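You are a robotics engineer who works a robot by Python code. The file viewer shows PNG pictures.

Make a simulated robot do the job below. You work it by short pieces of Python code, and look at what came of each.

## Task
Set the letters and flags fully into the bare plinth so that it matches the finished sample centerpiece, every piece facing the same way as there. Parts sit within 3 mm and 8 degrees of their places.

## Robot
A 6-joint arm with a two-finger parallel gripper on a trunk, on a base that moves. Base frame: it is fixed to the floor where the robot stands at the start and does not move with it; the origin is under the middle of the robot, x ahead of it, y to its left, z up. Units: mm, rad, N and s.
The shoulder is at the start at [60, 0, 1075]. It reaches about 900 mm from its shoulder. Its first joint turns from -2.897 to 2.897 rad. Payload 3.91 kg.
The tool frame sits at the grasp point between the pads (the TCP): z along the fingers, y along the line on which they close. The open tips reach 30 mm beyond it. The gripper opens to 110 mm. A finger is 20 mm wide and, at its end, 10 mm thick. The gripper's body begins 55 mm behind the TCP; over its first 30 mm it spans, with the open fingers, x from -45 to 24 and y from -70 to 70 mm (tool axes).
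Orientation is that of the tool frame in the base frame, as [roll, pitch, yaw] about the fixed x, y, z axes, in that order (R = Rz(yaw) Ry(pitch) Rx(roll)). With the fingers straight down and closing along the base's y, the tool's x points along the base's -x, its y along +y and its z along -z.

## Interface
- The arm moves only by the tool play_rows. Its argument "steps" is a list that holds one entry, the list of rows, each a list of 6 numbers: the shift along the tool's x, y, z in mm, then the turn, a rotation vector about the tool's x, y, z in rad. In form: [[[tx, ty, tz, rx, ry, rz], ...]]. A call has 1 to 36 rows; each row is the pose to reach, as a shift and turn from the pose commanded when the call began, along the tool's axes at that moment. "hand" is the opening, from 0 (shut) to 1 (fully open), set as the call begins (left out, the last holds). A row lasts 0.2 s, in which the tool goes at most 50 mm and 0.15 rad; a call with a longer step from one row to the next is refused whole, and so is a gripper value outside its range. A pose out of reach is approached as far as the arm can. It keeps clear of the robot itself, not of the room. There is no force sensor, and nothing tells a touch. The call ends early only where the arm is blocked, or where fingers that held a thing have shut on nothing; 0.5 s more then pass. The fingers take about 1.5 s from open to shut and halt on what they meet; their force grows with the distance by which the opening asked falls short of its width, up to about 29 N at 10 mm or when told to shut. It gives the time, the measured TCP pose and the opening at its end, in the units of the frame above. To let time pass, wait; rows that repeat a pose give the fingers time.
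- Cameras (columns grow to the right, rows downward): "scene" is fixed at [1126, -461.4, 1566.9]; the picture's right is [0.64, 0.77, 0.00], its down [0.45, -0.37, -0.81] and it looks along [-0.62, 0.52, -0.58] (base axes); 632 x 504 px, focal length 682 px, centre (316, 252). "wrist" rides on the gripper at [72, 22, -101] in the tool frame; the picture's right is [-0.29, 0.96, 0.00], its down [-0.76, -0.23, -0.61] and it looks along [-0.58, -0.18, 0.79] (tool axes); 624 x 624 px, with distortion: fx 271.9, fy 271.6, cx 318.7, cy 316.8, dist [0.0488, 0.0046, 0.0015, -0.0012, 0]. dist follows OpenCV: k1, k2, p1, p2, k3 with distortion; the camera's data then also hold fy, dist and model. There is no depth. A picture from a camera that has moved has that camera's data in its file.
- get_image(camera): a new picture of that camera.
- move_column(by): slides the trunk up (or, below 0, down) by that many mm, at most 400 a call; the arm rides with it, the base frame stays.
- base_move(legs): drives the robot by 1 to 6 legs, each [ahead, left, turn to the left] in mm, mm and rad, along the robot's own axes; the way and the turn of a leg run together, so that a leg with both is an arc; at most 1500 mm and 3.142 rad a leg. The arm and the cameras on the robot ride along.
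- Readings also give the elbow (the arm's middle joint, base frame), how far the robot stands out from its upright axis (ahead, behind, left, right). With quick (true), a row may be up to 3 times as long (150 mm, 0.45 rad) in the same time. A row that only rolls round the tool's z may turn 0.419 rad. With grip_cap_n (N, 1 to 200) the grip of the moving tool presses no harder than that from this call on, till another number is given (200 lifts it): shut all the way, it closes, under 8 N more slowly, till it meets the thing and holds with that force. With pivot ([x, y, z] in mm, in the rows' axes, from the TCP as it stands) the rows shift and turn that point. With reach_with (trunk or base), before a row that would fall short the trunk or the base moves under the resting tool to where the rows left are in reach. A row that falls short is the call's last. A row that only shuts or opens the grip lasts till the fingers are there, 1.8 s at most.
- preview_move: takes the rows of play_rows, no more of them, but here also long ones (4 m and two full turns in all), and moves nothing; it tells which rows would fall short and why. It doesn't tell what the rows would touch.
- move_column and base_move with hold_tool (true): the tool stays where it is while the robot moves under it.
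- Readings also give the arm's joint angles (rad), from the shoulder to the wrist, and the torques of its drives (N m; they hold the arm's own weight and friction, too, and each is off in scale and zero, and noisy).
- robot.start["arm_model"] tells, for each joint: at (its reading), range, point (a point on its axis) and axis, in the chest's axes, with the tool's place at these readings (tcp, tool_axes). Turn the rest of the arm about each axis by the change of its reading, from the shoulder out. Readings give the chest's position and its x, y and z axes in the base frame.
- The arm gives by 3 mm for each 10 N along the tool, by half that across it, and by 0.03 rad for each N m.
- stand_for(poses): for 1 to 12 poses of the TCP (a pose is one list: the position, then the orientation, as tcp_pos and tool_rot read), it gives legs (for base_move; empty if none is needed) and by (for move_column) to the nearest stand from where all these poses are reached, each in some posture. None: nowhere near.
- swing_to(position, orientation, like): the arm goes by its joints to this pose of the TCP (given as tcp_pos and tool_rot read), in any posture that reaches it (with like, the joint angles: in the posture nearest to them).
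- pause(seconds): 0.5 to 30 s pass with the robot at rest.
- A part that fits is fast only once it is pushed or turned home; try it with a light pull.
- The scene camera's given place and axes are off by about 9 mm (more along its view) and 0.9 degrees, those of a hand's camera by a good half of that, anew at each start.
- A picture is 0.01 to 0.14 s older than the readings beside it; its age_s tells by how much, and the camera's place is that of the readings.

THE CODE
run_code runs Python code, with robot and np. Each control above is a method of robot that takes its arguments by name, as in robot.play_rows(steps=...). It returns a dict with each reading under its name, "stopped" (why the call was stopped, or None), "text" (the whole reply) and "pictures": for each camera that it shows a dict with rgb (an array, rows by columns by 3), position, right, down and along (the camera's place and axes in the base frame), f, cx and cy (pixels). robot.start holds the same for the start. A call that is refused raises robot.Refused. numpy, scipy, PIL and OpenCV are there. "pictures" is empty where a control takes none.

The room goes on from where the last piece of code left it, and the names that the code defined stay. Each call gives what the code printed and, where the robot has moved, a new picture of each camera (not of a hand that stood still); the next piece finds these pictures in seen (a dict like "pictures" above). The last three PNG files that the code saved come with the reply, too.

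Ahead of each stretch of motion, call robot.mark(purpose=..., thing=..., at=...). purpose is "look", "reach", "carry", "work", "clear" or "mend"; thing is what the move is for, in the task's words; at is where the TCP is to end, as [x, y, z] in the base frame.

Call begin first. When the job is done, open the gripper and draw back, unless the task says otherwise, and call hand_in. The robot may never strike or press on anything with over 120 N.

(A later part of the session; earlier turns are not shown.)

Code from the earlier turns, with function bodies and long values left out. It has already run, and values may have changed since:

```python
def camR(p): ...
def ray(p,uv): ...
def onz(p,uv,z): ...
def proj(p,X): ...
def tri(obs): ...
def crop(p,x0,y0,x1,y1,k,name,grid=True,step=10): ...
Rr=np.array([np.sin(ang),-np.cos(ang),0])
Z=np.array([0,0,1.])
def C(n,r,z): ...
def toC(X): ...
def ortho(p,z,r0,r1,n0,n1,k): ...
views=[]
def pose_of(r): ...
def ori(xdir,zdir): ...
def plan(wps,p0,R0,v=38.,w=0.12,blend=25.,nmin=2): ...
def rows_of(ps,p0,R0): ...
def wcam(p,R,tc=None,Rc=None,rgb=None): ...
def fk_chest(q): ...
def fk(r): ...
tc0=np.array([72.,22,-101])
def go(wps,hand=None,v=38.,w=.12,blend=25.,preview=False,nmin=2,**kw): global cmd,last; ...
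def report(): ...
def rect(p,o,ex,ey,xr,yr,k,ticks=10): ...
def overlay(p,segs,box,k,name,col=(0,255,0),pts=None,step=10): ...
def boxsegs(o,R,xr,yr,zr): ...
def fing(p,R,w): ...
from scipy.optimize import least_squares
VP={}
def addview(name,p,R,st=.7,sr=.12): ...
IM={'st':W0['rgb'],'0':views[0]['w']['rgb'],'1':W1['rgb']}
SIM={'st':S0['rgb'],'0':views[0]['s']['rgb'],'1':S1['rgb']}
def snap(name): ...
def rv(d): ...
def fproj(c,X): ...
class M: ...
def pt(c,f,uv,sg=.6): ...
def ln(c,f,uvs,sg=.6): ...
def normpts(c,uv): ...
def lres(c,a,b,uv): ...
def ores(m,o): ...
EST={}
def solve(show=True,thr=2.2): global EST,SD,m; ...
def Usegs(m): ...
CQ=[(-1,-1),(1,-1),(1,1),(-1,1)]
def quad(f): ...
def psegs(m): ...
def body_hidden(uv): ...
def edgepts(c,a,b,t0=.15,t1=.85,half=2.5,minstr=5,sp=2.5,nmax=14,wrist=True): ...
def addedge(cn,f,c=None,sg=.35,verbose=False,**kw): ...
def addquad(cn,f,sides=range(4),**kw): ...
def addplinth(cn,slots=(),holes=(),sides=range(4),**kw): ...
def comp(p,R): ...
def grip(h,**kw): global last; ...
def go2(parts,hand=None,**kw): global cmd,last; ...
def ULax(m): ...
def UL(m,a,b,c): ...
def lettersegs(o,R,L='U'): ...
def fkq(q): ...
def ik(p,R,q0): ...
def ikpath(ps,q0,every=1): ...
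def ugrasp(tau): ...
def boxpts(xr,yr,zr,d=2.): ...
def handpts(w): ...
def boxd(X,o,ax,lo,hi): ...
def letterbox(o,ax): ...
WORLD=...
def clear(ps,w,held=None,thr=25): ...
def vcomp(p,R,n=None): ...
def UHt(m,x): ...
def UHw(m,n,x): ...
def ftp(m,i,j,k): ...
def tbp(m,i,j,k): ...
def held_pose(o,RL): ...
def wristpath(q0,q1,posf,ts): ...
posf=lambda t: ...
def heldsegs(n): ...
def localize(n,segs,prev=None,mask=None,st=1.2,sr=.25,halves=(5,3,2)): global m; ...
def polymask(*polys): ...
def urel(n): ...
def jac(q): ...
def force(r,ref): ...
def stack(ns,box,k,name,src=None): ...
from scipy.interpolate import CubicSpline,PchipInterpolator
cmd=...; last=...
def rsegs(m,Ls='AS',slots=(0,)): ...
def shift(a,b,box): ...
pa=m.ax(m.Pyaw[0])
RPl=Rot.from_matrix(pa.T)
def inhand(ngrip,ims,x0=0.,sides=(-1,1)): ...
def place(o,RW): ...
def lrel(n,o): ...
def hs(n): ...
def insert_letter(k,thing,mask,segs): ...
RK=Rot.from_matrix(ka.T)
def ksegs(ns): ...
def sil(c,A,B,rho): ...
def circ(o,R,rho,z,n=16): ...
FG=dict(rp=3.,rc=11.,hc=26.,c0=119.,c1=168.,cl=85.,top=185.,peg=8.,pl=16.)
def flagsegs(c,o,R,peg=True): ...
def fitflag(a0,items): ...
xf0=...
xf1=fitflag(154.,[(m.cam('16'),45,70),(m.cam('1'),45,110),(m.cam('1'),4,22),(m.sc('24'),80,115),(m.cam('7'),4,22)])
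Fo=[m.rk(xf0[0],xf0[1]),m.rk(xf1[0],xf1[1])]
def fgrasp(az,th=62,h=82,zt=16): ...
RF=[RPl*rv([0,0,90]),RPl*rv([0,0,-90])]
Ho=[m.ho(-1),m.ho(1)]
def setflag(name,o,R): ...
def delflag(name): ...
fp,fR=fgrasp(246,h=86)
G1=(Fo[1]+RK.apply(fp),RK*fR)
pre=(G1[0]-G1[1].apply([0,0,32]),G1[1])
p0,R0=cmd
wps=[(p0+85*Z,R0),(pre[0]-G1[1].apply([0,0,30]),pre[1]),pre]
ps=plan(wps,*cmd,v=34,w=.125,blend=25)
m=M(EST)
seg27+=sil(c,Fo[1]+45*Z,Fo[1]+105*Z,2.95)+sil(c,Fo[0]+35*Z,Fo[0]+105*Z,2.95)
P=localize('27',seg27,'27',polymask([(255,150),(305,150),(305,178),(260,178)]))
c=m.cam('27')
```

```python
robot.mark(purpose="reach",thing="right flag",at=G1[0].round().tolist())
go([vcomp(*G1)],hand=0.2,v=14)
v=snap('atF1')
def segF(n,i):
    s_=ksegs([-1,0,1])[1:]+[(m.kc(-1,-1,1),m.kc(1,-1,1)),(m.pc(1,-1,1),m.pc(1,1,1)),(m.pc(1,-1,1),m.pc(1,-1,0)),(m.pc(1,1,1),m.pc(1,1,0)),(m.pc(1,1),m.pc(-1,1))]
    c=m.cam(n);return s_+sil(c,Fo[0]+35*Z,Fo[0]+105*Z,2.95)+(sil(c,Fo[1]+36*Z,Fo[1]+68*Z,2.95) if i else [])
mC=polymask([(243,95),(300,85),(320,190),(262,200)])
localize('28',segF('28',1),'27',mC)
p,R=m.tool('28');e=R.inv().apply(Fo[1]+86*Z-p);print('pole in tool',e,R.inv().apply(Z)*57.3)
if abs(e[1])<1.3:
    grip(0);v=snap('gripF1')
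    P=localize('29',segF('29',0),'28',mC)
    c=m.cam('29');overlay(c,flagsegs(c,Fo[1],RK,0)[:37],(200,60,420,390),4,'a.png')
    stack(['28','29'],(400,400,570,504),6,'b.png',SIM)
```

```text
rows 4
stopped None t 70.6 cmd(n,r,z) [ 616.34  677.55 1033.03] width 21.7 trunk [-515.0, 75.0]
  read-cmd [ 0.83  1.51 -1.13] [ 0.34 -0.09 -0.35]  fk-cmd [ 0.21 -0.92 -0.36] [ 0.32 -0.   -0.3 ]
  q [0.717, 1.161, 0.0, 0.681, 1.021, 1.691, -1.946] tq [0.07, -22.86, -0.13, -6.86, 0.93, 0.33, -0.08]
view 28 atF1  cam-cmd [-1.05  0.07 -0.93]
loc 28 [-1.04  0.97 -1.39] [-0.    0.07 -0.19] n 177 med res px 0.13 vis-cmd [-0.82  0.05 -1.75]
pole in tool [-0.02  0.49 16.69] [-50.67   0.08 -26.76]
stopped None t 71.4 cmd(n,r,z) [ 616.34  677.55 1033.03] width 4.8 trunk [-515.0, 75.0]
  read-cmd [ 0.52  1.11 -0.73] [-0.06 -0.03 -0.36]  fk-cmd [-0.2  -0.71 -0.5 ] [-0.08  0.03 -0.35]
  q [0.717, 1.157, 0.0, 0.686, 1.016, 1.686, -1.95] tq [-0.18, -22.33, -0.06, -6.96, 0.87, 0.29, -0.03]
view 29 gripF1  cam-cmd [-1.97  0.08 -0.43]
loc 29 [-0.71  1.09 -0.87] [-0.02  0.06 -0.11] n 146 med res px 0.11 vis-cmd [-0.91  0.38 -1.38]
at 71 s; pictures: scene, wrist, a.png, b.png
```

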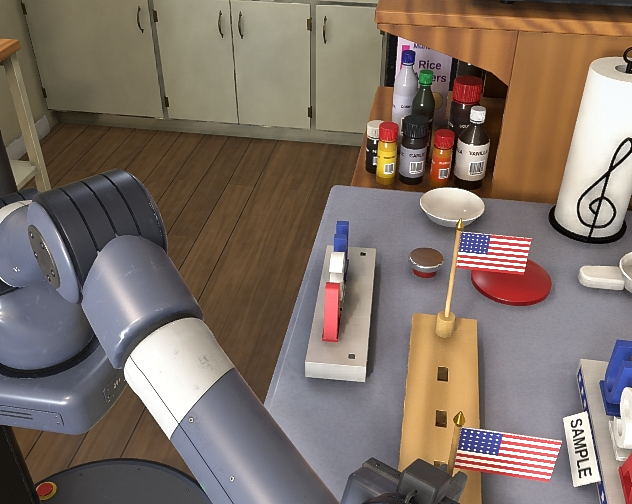

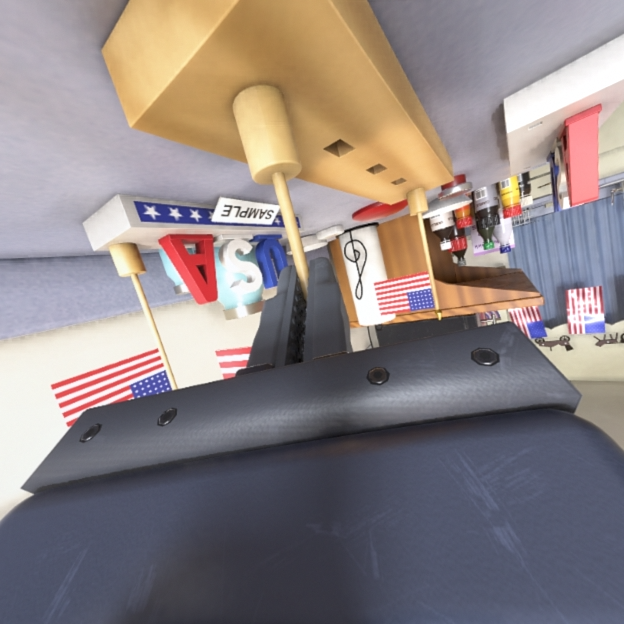

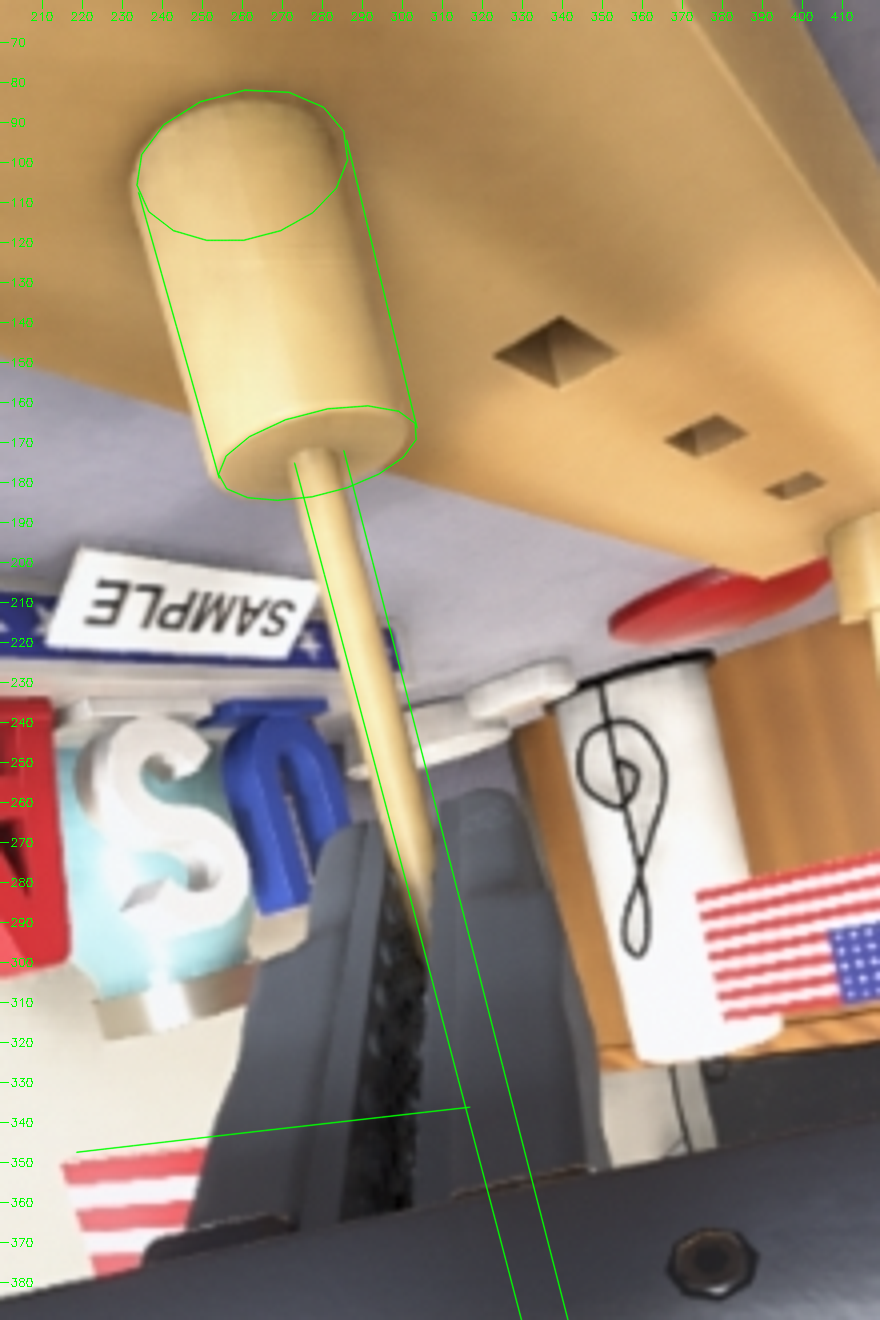

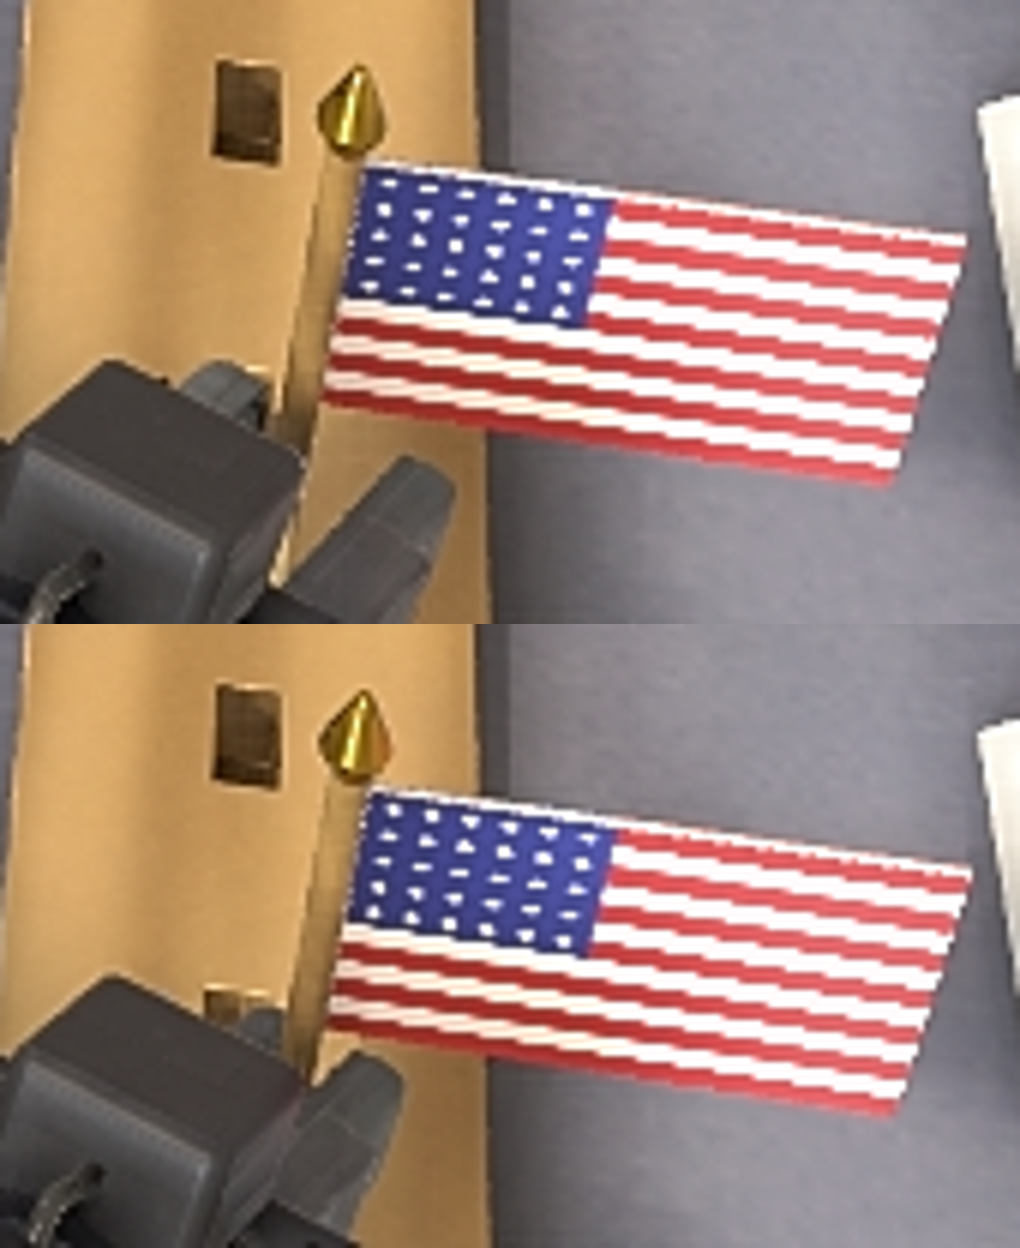

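```python
PL1=(Ho[1]+RF[1].apply(fp),RF[1]*fR)
robot.mark(purpose="carry",thing="right flag",at=PL1[0].round().tolist())
go([(cmd[0]+36*Z,cmd[1])],v=11)
v=snap('liftF1');print(shift('29','30',(255,150,305,250)))
delflag('f1')
oF=fR.inv().apply(-fp);RFt=fR.inv()
heldF=oF+RFt.apply(np.vstack([boxpts((-4,4),(-4,4),(-22,186),4),boxpts((-12,12),(-12,12),(0,30),4),boxpts((-1,1),(0,87),(110,169),5)]))
HOV=(PL1[0]+36*Z,PL1[1])
qa,_=ik(*cmd,last['joint angles']);qb,_=ik(*HOV,[-.25,.3,0,2.18,1,-.6,-.6])
cs=CubicSpline([0,.35,.7,1],[cmd[0],C(575,600,1085),C(525,500,1090),HOV[0]])
n=22;k=np.arange(n)+.5;sp=np.minimum(1,np.minimum(k,n-k)/2.5);ts=np.cumsum(sp)/sp.sum()
qs=wristpath(qa,qb,lambda t:cs(t),ts);ps=[fkq(q) for q in qs];prev=cmd
for q,(p,R) in zip(qs,ps):
    print(toC(p).round(),q,round((prev[1].inv()*R).magnitude(),3),round(np.linalg.norm(p-prev[0])),'pole',toC((R*RFt).apply(Z)));prev=(p,R)
clear(ps,6,heldF,50)
overlay(dict(m.cam('T'),rgb=IM['30']),flagsegs(m.cam('T'),oF,RFt),(215,40,325,200),7,'a.png')
```

```text
rows 6
stopped None t 72.9 cmd(n,r,z) [ 616.34  677.55 1069.03] width 4.8 trunk [-515.0, 75.0]
  read-cmd [ 0.57  0.11 -2.03] [-0.18 -0.05 -0.3 ]  fk-cmd [ 0.47 -0.74  0.13] [-0.22  0.08 -0.31]
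  q [0.716, 1.115, 0.0, 0.654, 1.023, 1.723, -1.888] tq [-0.13, -22.38, -0.04, -7.13, 1.09, 0.34, -0.07]
view 30 liftF1  cam-cmd [ 0.79 -1.64 -1.73]
(array([-2, -8]), 0.19061137735843658)
[ 615.  676. 1069.] [ 0.72  1.1   0.    0.68  1.03  1.71 -1.87] 0.029 2 pole [0.01 0.   1.  ]
[ 613.  671. 1071.] [ 0.72  1.05  0.    0.78  1.03  1.64 -1.84] 0.086 6 pole [0.05 0.02 1.  ]
[ 607.  661. 1073.] [ 0.71  0.96  0.    0.93  1.04  1.52 -1.78] 0.136 11 pole [0.11 0.04 0.99]
[ 602.  650. 1075.] [ 0.7   0.88  0.    1.06  1.05  1.4  -1.73] 0.128 12 pole [0.15 0.05 0.99]
[ 596.  639. 1078.] [ 0.69  0.8   0.    1.18  1.05  1.28 -1.67] 0.121 13 pole [0.18 0.07 0.98]
[ 589.  627. 1080.] [ 0.66  0.72  0.    1.3   1.06  1.16 -1.61] 0.114 14 pole [0.21 0.08 0.97]
[ 582.  614. 1083.] [ 0.64  0.64  0.    1.4   1.07  1.04 -1.56] 0.107 15 pole [0.23 0.09 0.97]
[ 575.  601. 1085.] [ 0.6   0.57  0.    1.5   1.08  0.92 -1.5 ] 0.1 15 pole [0.24 0.1  0.97]
[ 568.  587. 1087.] [ 0.56  0.5   0.    1.58  1.09  0.8  -1.44] 0.093 16 pole [0.24 0.11 0.96]
[ 561.  573. 1089.] [ 0.51  0.44  0.    1.66  1.09  0.68 -1.39] 0.087 16 pole [0.24 0.11 0.96]
[ 553.  558. 1090.] [ 0.46  0.38  0.    1.74  1.1   0.57 -1.33] 0.081 16 pole [0.23 0.11 0.97]
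[ 546.  543. 1091.] [ 0.4   0.33  0.    1.8   1.11  0.45 -1.27] 0.075 17 pole [0.22 0.11 0.97]
[ 539.  529. 1091.] [ 0.34  0.29  0.    1.86  1.12  0.33 -1.22] 0.07 17 pole [0.2  0.11 0.97]
[ 531.  514. 1091.] [ 0.27  0.26  0.    1.92  1.13  0.21 -1.16] 0.065 17 pole [0.18 0.1  0.98]
[ 524.  499. 1090.] [ 0.2   0.23  0.    1.97  1.14  0.09 -1.1 ] 0.06 16 pole [0.16 0.1  0.98]
[ 518.  484. 1088.] [ 0.12  0.21  0.    2.01  1.14 -0.03 -1.05] 0.056 16 pole [0.13 0.09 0.99]
[ 511.  470. 1086.] [ 0.04  0.2   0.    2.05  1.15 -0.15 -0.99] 0.053 16 pole [0.11 0.08 0.99]
[ 505.  456. 1082.] [-0.04  0.2   0.    2.08  1.16 -0.27 -0.93] 0.05 16 pole [0.08 0.06 0.99]
[ 499.  442. 1078.] [-0.12  0.22  0.    2.11  1.17 -0.39 -0.88] 0.049 15 pole [0.05 0.04 1.  ]
[ 494.  429. 1073.] [-0.2   0.24  0.    2.13  1.18 -0.51 -0.82] 0.049 15 pole [0.02 0.02 1.  ]
[ 491.  421. 1069.] [-0.25  0.26  0.    2.14  1.18 -0.58 -0.79] 0.03 9 pole [0.01 0.01 1.  ]
[ 490.  419. 1068.] [-0.26  0.27  0.    2.14  1.18 -0.6  -0.78] 0.01 3 pole [-0.  0.  1.]
{('held', 'rack'): (16.5, 0), ('held', 'table'): (42.0, 21), ('held', 'plinth'): (14.2, 21), ('held', 'A'): (15.1, 21), ('fing', 'A'): (42.4, 21)}
at 73 s; pictures: scene, wrist, a.png
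```

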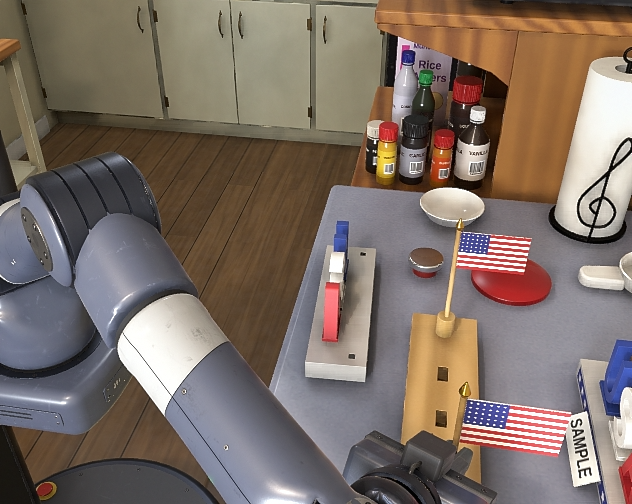

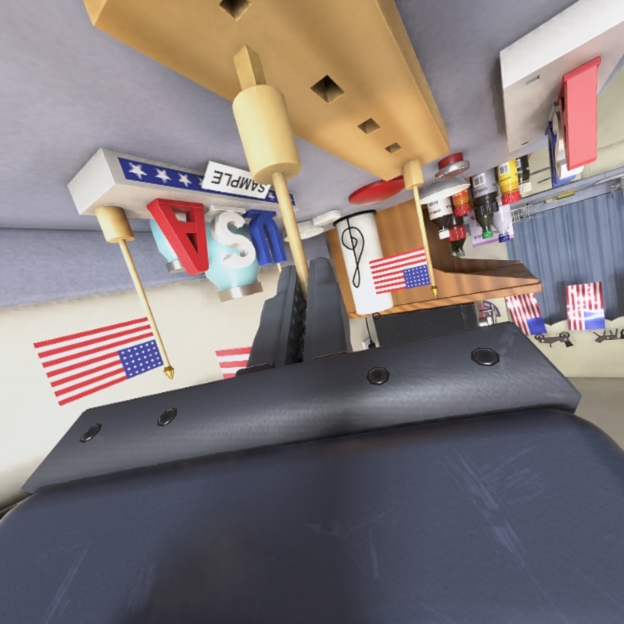

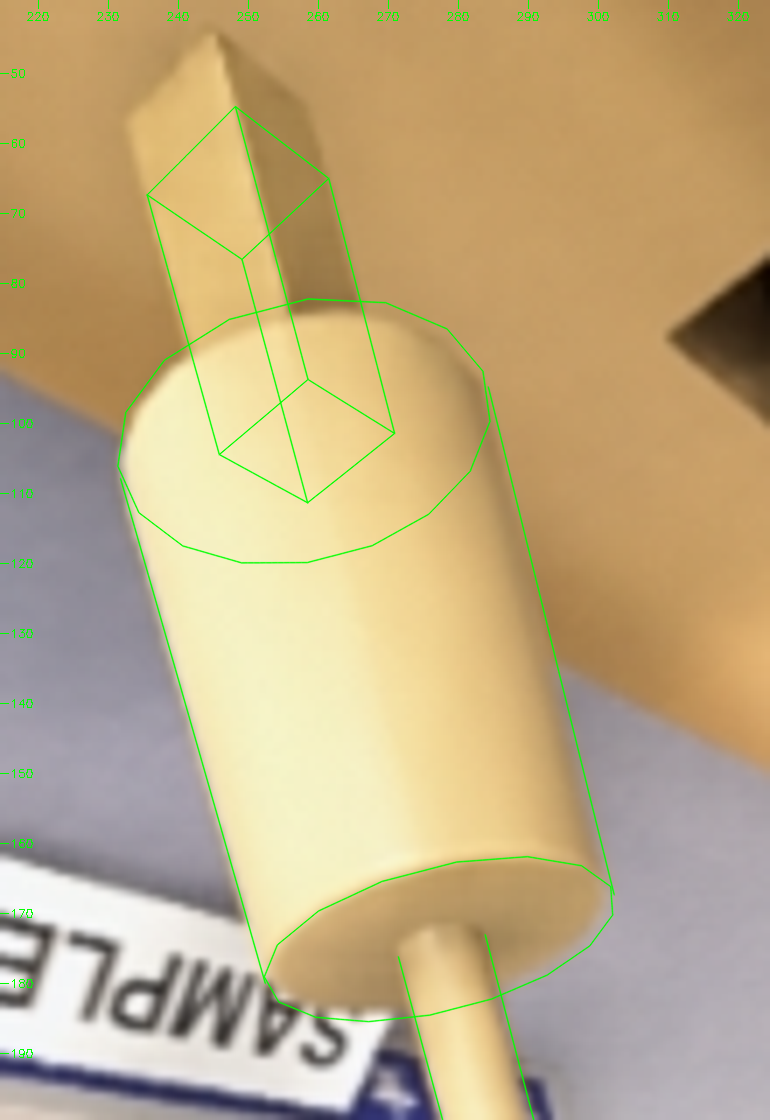

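```python
FG['pl']=20.
ps2=ps[:-2]+[(ps[-2][0]-2*Z,ps[-2][1]),(HOV[0]-4*Z,HOV[1]),(HOV[0]-6*Z,HOV[1])]
robot.mark(purpose="carry",thing="right flag",at=PL1[0].round().tolist())
last=robot.play_rows(steps=[rows_of(ps2,*cmd)]);cmd=ps2[-1];report()
v=snap('hoverF1')
def fh(n): p,R=m.tool(n);return p+R.apply(oF),R*RFt
c=m.cam('31');overlay(c,flagsegs(c,*fh('31'))+psegs(m),(100,0,450,260),4,'a.png')
c=m.sc('31');overlay(c,flagsegs(c,*fh('31'))+psegs(m),(315,215,395,375),8,'b.png');crop(c,315,215,395,375,8,'c.png')
```

```text
stopped None t 78.6 cmd(n,r,z) [ 490.44  418.5  1061.52] width 4.8 trunk [-515.0, 75.0]
  read-cmd [ 0.38 -0.33 -1.62] [-0.1  -0.23  0.08]  fk-cmd [ 1.36  0.91 -0.65] [-0.09 -0.21  0.11]
  q [-0.258, 0.291, 0.0, 2.142, 1.148, -0.606, -0.742] tq [0.46, -8.29, 0.05, -5.56, -0.5, -0.65, 0.03]
view 31 hoverF1  cam-cmd [-0.35  1.54  0.13]
at 79 s; pictures: scene, wrist, a.png, b.png, c.png
```

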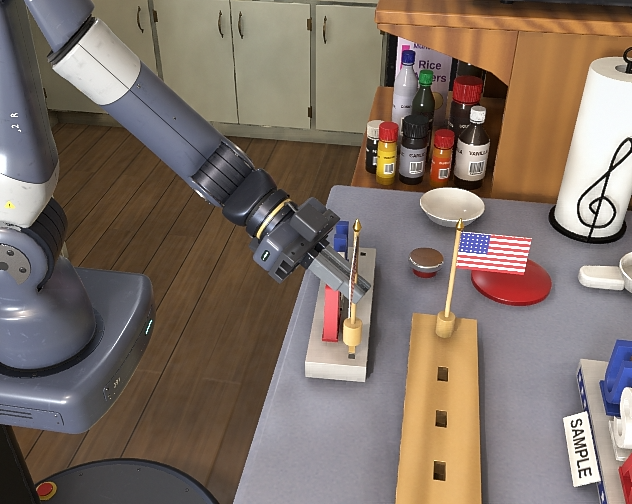

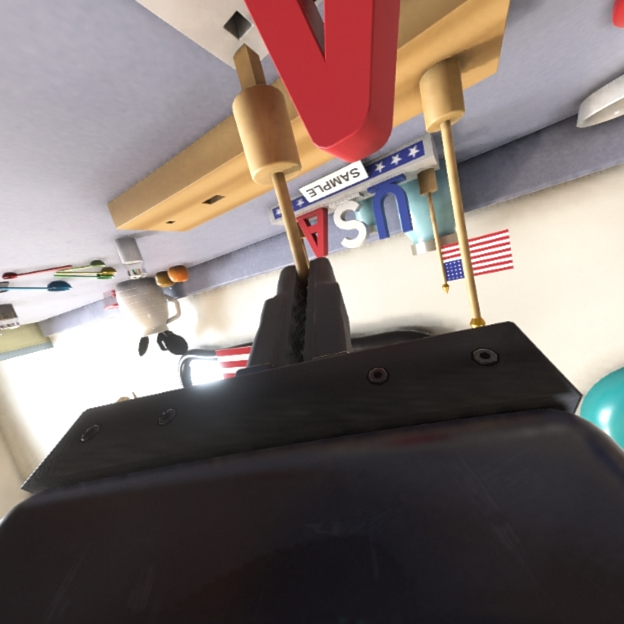

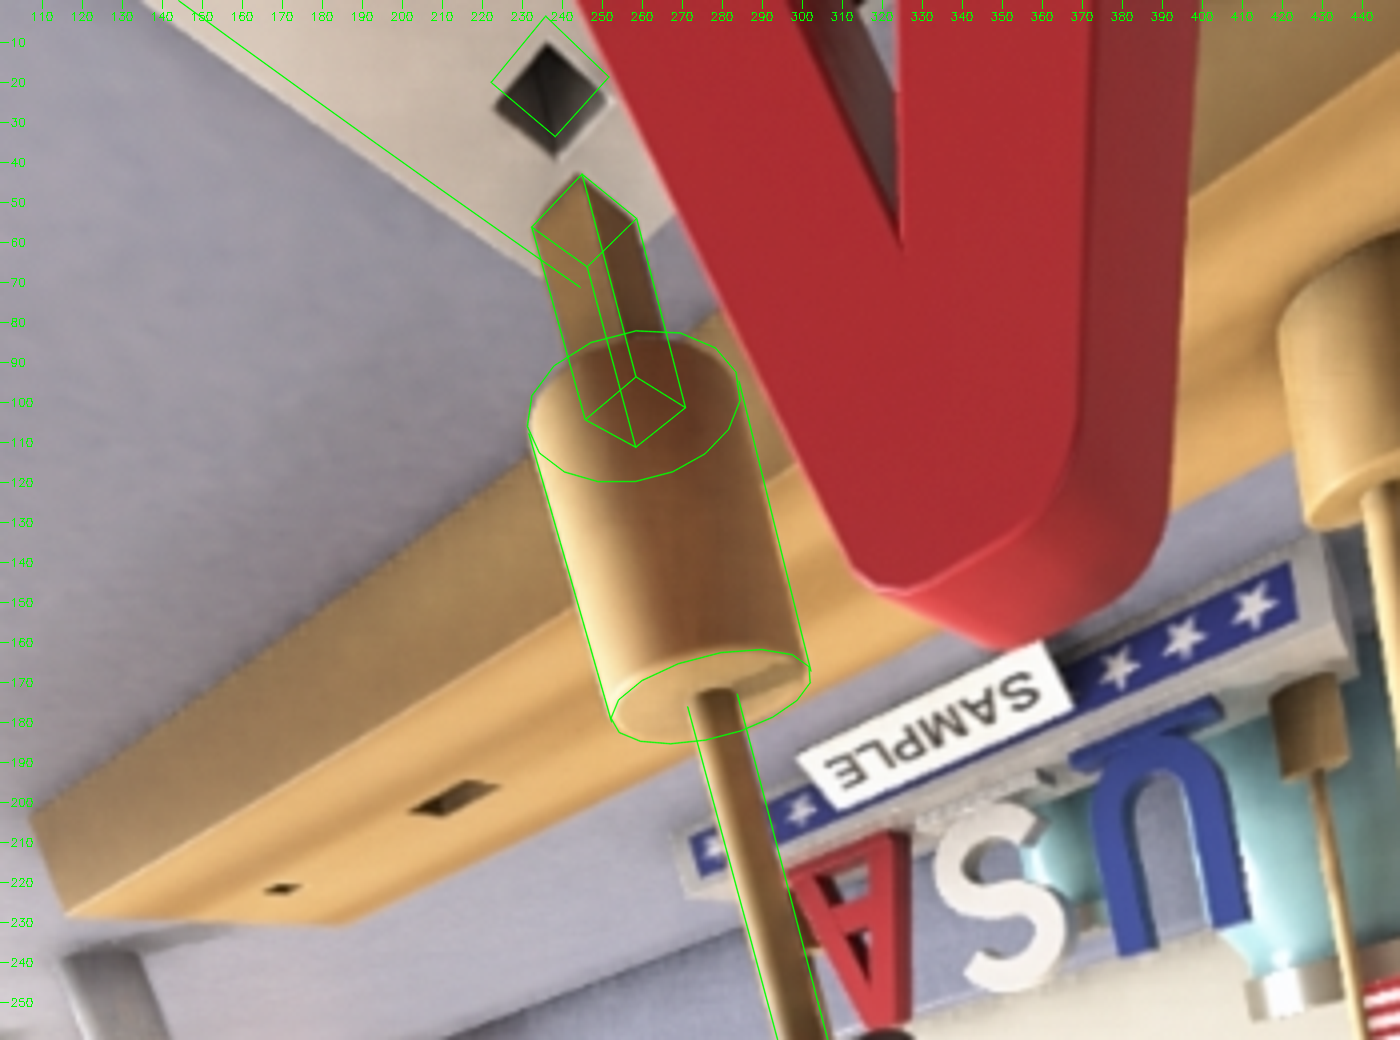

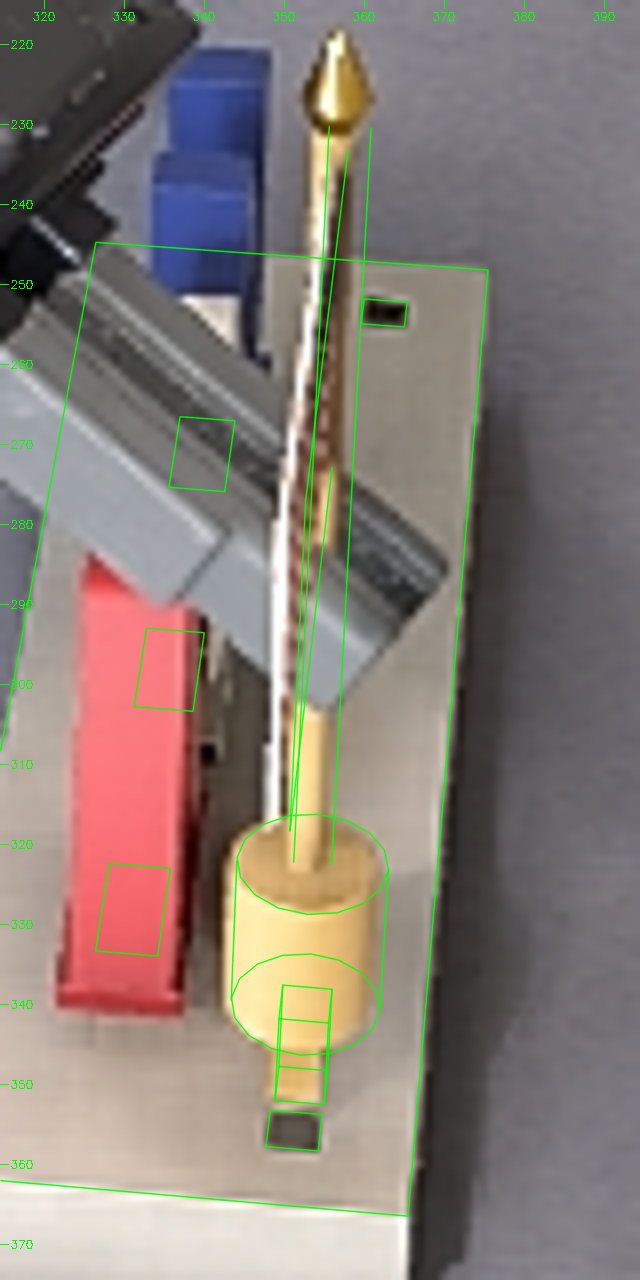

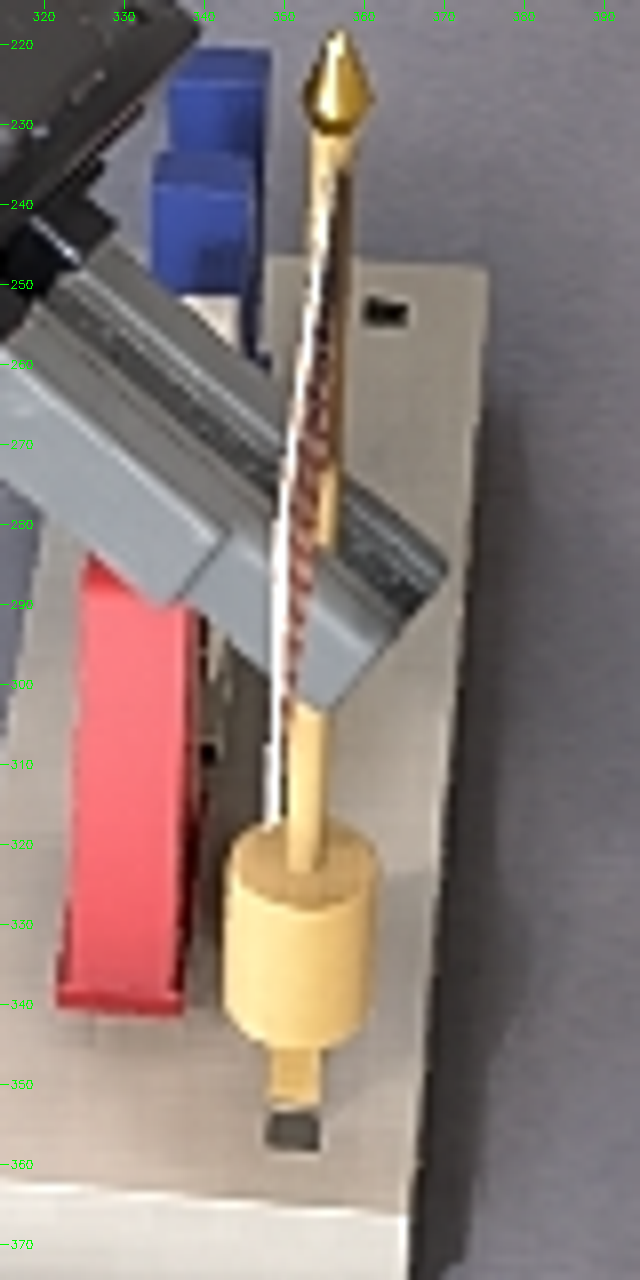

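```python
def fitheld(n,hole,RW,scene_parts=((4,24,12.),(38,55,2.95)),tip=None,peg=True):
    p,R=m.tool(n);cw=m.cam(n);cs_=m.sc(n)
    def pose(x): return p+R.apply(oF+RFt.apply(x[:3])),R*RFt*rv(x[3:6])
    def segs(x):
        o,Rw=pose(x);u=Rw.apply(Z);S=[]
        for z0,z1,rho in((3,27,12.),(38,62,2.95)): S+=[(cw,)+s_ for s_ in sil(cw,o+z0*u,o+z1*u,rho)]
        for z0,z1,rho in scene_parts: S+=[(cs_,)+s_ for s_ in sil(cs_,o+z0*u,o+z1*u,rho)]
        if peg:
            cor=[np.array([4.*i,4.*j,0]) for i,j in CQ];d=RFt.inv().apply(tc0-oF);far=int(np.argmin([q@d for q in cor]))
            S+=[(cw,o+Rw.apply(q-7*Z),o+Rw.apply(q-16*Z)) for i,q in enumerate(cor) if i!=far]
        return S
    x=np.zeros(6)
    for half in(2.5,1.5):
        E=[edgepts(c,a,b,t0=0,t1=1,half=half) for c,a,b in segs(x)]
        def res(x):
            o,Rw=pose(x)
            return np.concatenate([x/[.8,.8,.5,.5,.5,1.5]]+[lres(c,a,b,e)/(.25*np.sqrt(len(e))) for (c,a,b),e in zip(segs(x),E) if len(e)]+([(fproj(cs_,o+Rw.apply(185*Z))[0]-tip)/[.4,1]] if tip else []))
        x=least_squares(res,x,loss='soft_l1',f_scale=2).x
    o,Rw=pose(x);print('in-hand dev',x,np.array([lres(c,a,b,e).mean() if len(e) else np.nan for (c,a,b),e in zip(segs(x),E)]))
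    print('peg tip rel hole',pa@(o+Rw.apply(-20*Z)-hole),'rot',pa@np.degrees((Rw*RW.inv()).as_rotvec()))
    return oF+RFt.apply(x[:3]),RFt*rv(x[3:6])
seg31=quad(lambda i,j:m.ho(1,i,j))+[(m.pc(1,-1),m.pl(m.Pdim[0]/2,32)),(m.rk(40,-m.Kdim[1]/2,-m.Kdim[2]),m.kc(1,-1,1)),(m.rk(100,m.Kdim[1]/2),m.kc(1,1)),(m.kc(-1,-1),m.kc(-1,1))]+ksegs([1])[2:]
seg31+=sil(m.cam('31'),Fo[0]+38*Z,Fo[0]+105*Z,2.95)
EST['vt31']=C(-1,0,-2.);EST['vr31']=np.zeros(3)
P=localize('31',seg31,'31',None,st=1.,sr=.15)
oF1,RF1=fitheld('31',Ho[1],RF[1],tip=(356.8,218.2))
def fh(n): p,R=m.tool(n);return p+R.apply(oF1),R*RF1
c=m.cam('31');overlay(c,flagsegs(c,*fh('31'))+seg31,(100,0,520,260),3,'a.png',pts=P)
c=m.sc('31');overlay(c,flagsegs(c,*fh('31'))+psegs(m),(325,215,385,375),8,'b.png')
```

```text
loc 31 [-1.08 -1.71 -0.74] [-0.09  0.03 -0.09] n 141 med res px 0.23 vis-cmd [ 0.29 -0.8  -1.39]
in-hand dev [ 1.37 -0.72  0.07 -0.05  0.14 -1.11] [-0.45  0.8   0.   -0.15 -0.81  0.6  -0.22 -0.46 -0.1   0.06  0.32]
peg tip rel hole [-1.19 -1.38  8.66] rot [-0.05 -0.12 -1.08]
at 79 s; pictures: a.png, b.png
```

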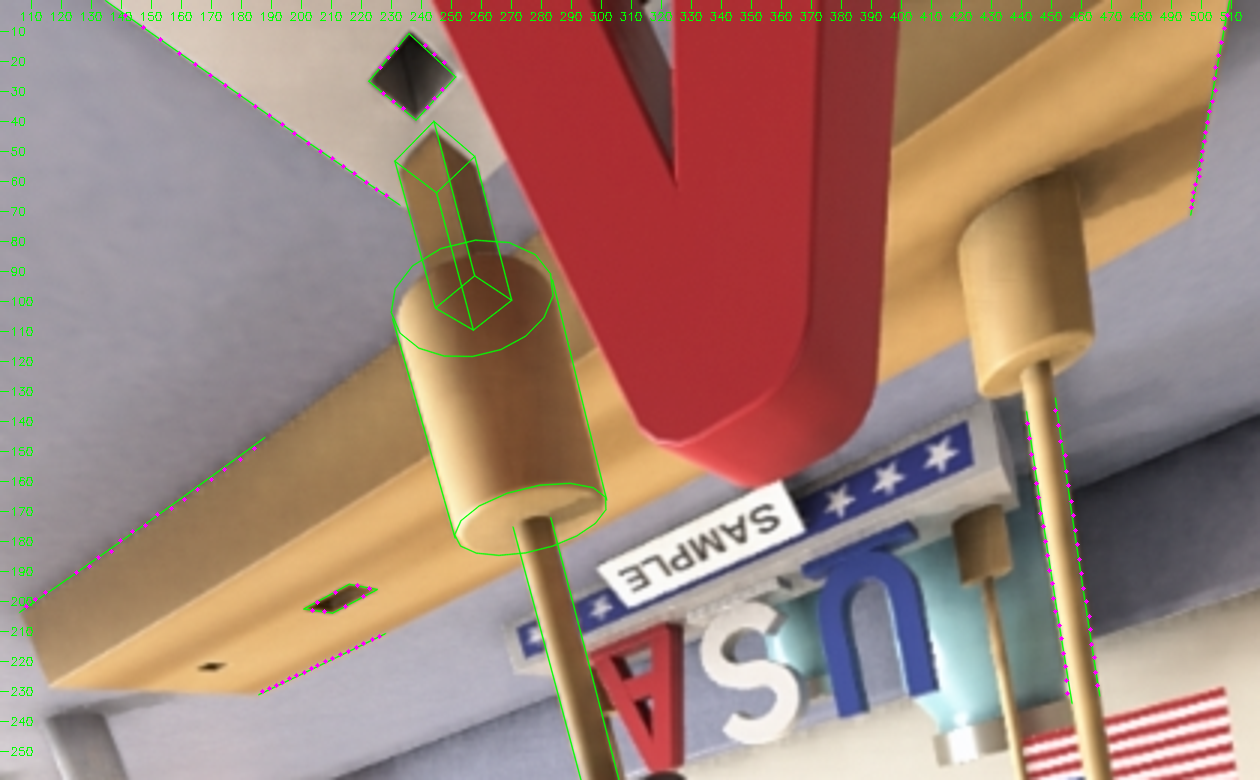

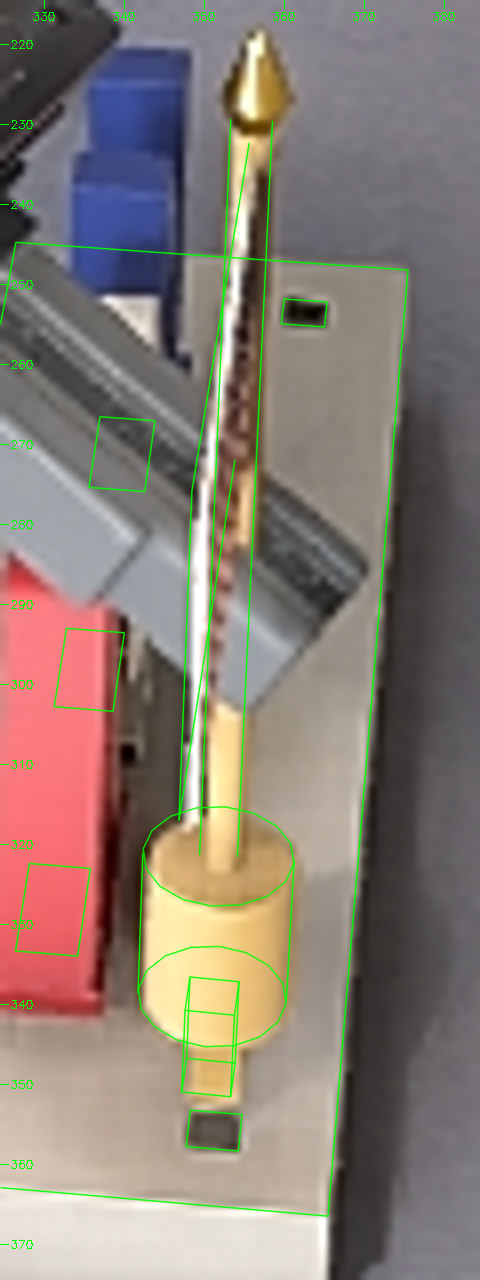

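```python
def jointfit(n,static,hole,RW,scene_parts=((4,24,12.),(38,55,2.95)),tip=None,mask=None,x0=None,peg=True,speg=True):
    global m
    p,R=VP[n];cs_=m.sc(n);prior=np.r_[np.zeros(6),EST['vt'+n],EST['vr'+n]]
    if x0 is not None: prior[:6]=x0
    def tool(x): return p+x[6:9],rv(x[9:])*R
    def pose(x): a,b=tool(x);return a+b.apply(oF+RFt.apply(x[:3])),b*RFt*rv(x[3:6])
    cor=[np.array([4.*i,4.*j,0]) for i,j in CQ];far=int(np.argmin([q@RFt.inv().apply(tc0-oF) for q in cor]))
    def segs(x):
        cw=m.wc(*tool(x),IM[n]);o,Rw=pose(x);u=Rw.apply(Z);S=[]
        for z0,z1,rho in((3,27,12.),(38,62,2.95)): S+=[(cw,)+s_ for s_ in sil(cw,o+z0*u,o+z1*u,rho)]
        for z0,z1,rho in scene_parts: S+=[(cs_,)+s_ for s_ in sil(cs_,o+z0*u,o+z1*u,rho)]
        if speg:
            near=np.argsort([RW.apply(q)@Rr for q in cor])[2:];S+=[(cs_,o+Rw.apply(cor[i]-10*Z),o+Rw.apply(cor[i]-16*Z)) for i in near]
        npair=len(S)
        if peg: S+=[(cw,o+Rw.apply(q-7*Z),o+Rw.apply(q-16*Z)) for i,q in enumerate(cor) if i!=far]
        c2=dict(cw,mask=mask) if mask is not None else cw
        return S+[(c2,a,b) for a,b in static],npair,len(S)
    x=prior.copy()
    for half in(2.5,1.7):
        S,npair,nf=segs(x);E=[]
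        for i,(c,a,b) in enumerate(S):
            t=0 if i<nf else(.25 if np.linalg.norm(a-b)<30 else .04);E.append(edgepts(c,a,b,t0=t,t1=1-t,half=half))
        def res(x):
            o,Rw=pose(x);r=[lres(c,a,b,e) if len(e) else np.zeros(0) for (c,a,b),e in zip(segs(x)[0],E)]
            out=[(x-prior)/[.6,.6,.5,.5,.5,1.5,1.5,1.5,1.5,.25,.25,.25]]
            out+=[[(r[i].mean()+r[i+1].mean())/2/.15] for i in range(0,npair,2) if len(r[i]) and len(r[i+1])]
            out+=[q/(.3*np.sqrt(len(q))) for q in r[npair:] if len(q)]
            if tip: out.append((fproj(cs_,o+Rw.apply(185*Z))[0]-tip)/[.4,.7])
            return np.concatenate(out)
        r=least_squares(res,x,loss='soft_l1',f_scale=2);x=r.x
    EST['vt'+n]=x[6:9];EST['vr'+n]=x[9:];m=M(EST)
    o,Rw=pose(x);print('in-hand dev',x[:6],'view',toC(x[6:9]),toC(x[9:]),'cost',round(r.cost,1));print(np.array([lres(c,a,b,e).mean() if len(e) else np.nan for (c,a,b),e in zip(segs(x)[0],E)]))
    print('peg tip rel hole',pa@(o+Rw.apply(-20*Z)-hole),'rot',pa@np.degrees((Rw*RW.inv()).as_rotvec()))
    return oF+RFt.apply(x[:3]),RFt*rv(x[3:6]),x[:6]
c=m.sc('27')
for k in(-1,1): print([lres(c,a,b,edgepts(c,a,b,t0=.3,t1=.7,half=2)).mean().round(2) for a,b in quad(lambda i,j:m.ho(k,i,j))])
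oF1,RF1,xh=jointfit('31',seg31,Ho[1],RF[1],tip=(356.8,218.2))
c=m.cam('31');overlay(c,flagsegs(c,*fh('31'))+seg31,(190,0,330,200),6,'a.png')
c=m.sc('31');overlay(c,flagsegs(c,*fh('31'))+psegs(m),(330,295,375,365),14,'b.png')
```

```text
[np.float64(-0.0), np.float64(0.06), np.float64(0.12), np.float64(-0.13)]
[np.float64(0.06), np.float64(0.25), np.float64(-0.06), np.float64(0.0)]
in-hand dev [ 1.01 -0.58 -0.17  0.66  0.26 -0.27] view [-1.24 -1.53 -0.65] [-0.05  0.06 -0.04] cost 29.2
[ 0.06  1.22 -1.37  0.93 -0.99  0.42 -0.3  -0.54 -0.75 -0.82 -0.07  0.26  0.32  0.08  0.1  -0.13  0.5   0.37  0.01  0.15 -0.19 -0.32  0.1   0.02
  0.06  0.38 -0.07]
peg tip rel hole [-0.71 -1.07  8.51] rot [ 0.11 -0.79 -0.21]
at 79 s; pictures: a.png, b.png
```

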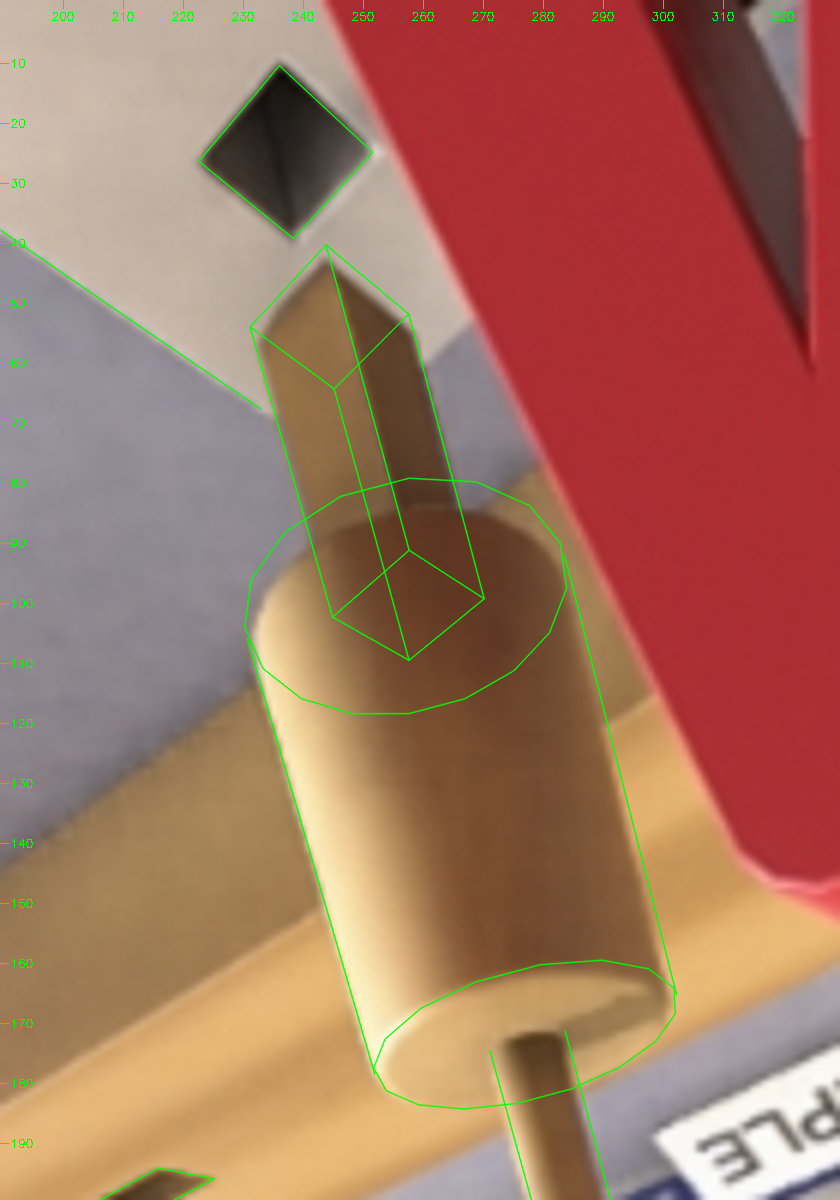

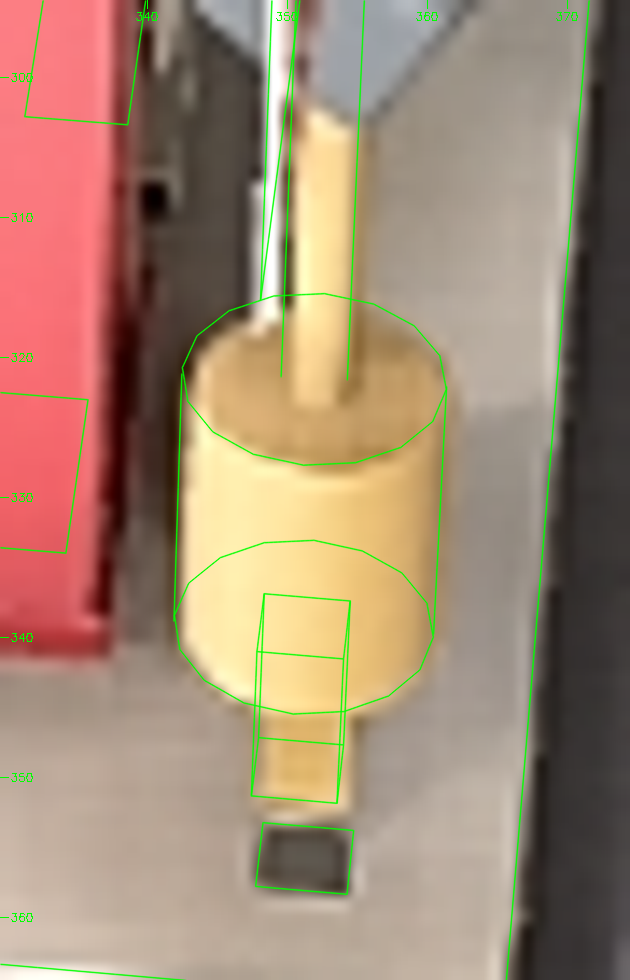

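```python
def direct(n,hole):
    o,Rw=fh(n);u=Rw.apply(Z);rowsA=[];rhs=[]
    cor=[np.array([4.*i,4.*j,0]) for i,j in CQ]
    for nm,c in(('wrist',m.cam(n)),('scene',m.sc(n))):
        d=o-c['position'];t=np.cross(d,Z);t/=np.linalg.norm(t)
        k=np.argsort([Rw.apply(q)@t for q in cor])[[0,3]]
        parts={'peg':[(o+Rw.apply(cor[i]-11*Z),o+Rw.apply(cor[i]-17*Z)) for i in k],'collar':sil(c,o+4*u,o+26*u,12),'pole':sil(c,o+40*u,o+58*u,2.95)}
        for pn,S in parts.items():
            off=[]
            for a,b in S:
                e=edgepts(c,a,b,t0=0,t1=1,half=2)
                if len(e): r0=lres(c,a,b,e).mean();off.append(-r0/(lres(c,a+t,b+t,e).mean()-r0))
            mid=np.mean([a+b for a,b in S],0)/2
            print(nm,pn,'dir(a,b)',(pa@t)[:2],'edges',np.array(off),'offset from hole axis %.2f'%((mid-hole)@t+np.mean(off)))
direct('31',Ho[1])
o,Rw=fh('31');print(fproj(m.cam('S'),o+Rw.apply(185*Z)))
crop(m.sc('31'),338,335,366,363,32,'a.png',step=2)
```

```text
wrist peg dir(a,b) [ 0.82 -0.57] edges [ 0.04 -0.18] offset from hole axis -0.11
wrist collar dir(a,b) [ 0.82 -0.57] edges [0.03 0.56] offset from hole axis -0.04
wrist pole dir(a,b) [ 0.82 -0.57] edges [-0.68  0.46] offset from hole axis -0.79
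scene peg dir(a,b) [-0.05  1.  ] edges [1.06 0.49] offset from hole axis -0.27
scene collar dir(a,b) [-0.05  1.  ] edges [-1.32  0.54] offset from hole axis -1.47
scene pole dir(a,b) [-0.05  1.  ] edges [-0.35 -0.73] offset from hole axis -1.66
[[356.34 217.7 ]]
at 79 s; pictures: a.png
```

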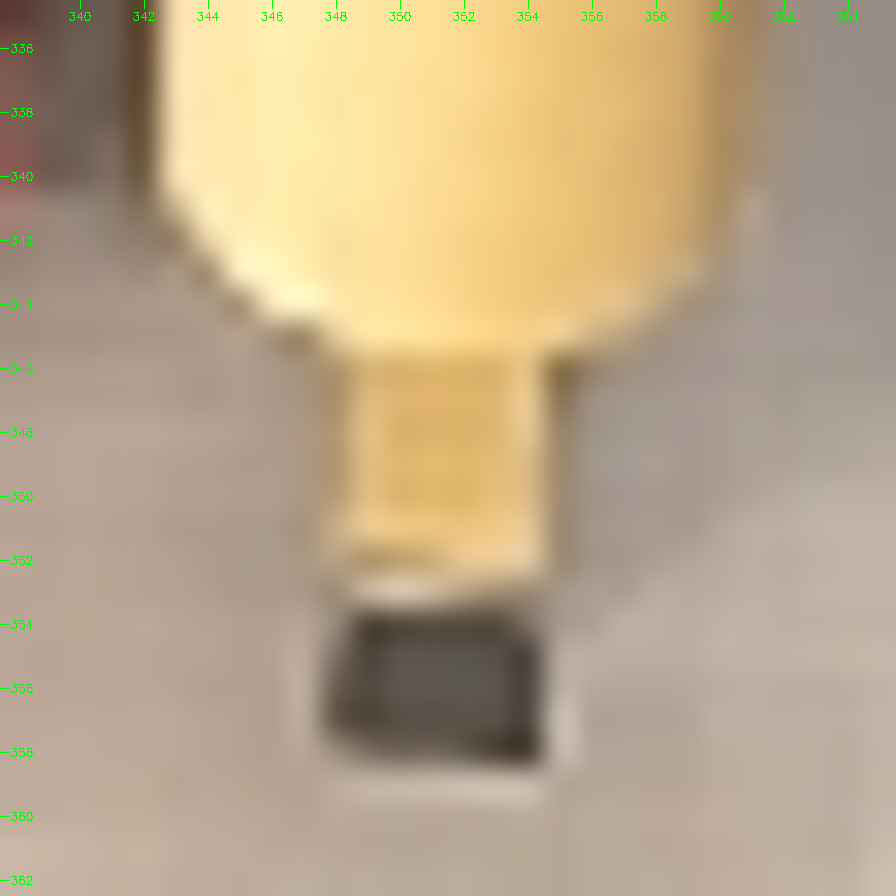

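```python
p0,R0=cmd;p1=p0+0.25*pa[0]+0.25*pa[1]
robot.mark(purpose="work",thing="right flag",at=(p1-30*Z).round().tolist())
go([(p1-13.5*Z,R0)],v=3.5)
v=snap('enterF1');f=force(last,views[31]['r']);print('force',f)
if f[2]<3.5:
    go([(p1-30.3*Z,R0)],v=4.5)
    v=snap('inF1');print('force',force(last,views[31]['r']))
ns=[str(i) for i in range(31,len(views))]
stack(ns,(205,0,315,200),4,'a.png');stack(ns,(325,300,375,375),9,'b.png',SIM)
c=m.sc(ns[-1]);overlay(c,flagsegs(c,Ho[1],RF[1],0),(325,230,385,375),8,'c.png')
```

```text
rows 6
stopped None t 80.0 cmd(n,r,z) [ 490.7   418.74 1048.02] width 4.8 trunk [-515.0, 75.0]
  read-cmd [-0.98  0.74  0.58] [ 0.04 -0.23  0.16]  fk-cmd [0.99 0.66 0.08] [ 0.03 -0.14  0.17]
  q [-0.257, 0.33, 0.0, 2.154, 1.079, -0.627, -0.658] tq [0.4, -8.85, -0.13, -4.99, -0.32, -0.76, -0.14]
view 32 enterF1  cam-cmd [-0.76  1.32 -0.77]
force [ 3.03  0.03 -1.4 ]
rows 6
stopped None t 81.7 cmd(n,r,z) [ 490.7   418.74 1031.22] width 4.8 trunk [-515.0, 75.0]
  read-cmd [1.14 0.7  0.68] [-0.08  0.15 -0.36]  fk-cmd [1.01 0.17 0.96] [-0.02  0.19 -0.31]
  q [-0.264, 0.386, 0.0, 2.164, 1.016, -0.672, -0.565] tq [-0.55, -7.48, -0.22, -3.63, -0.17, -0.07, -0.02]
view 33 inF1  cam-cmd [ 0.16 -0.39  0.03]
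force [4.92 1.9  1.17]
at 82 s; pictures: scene, wrist, a.png, b.png, c.png
```

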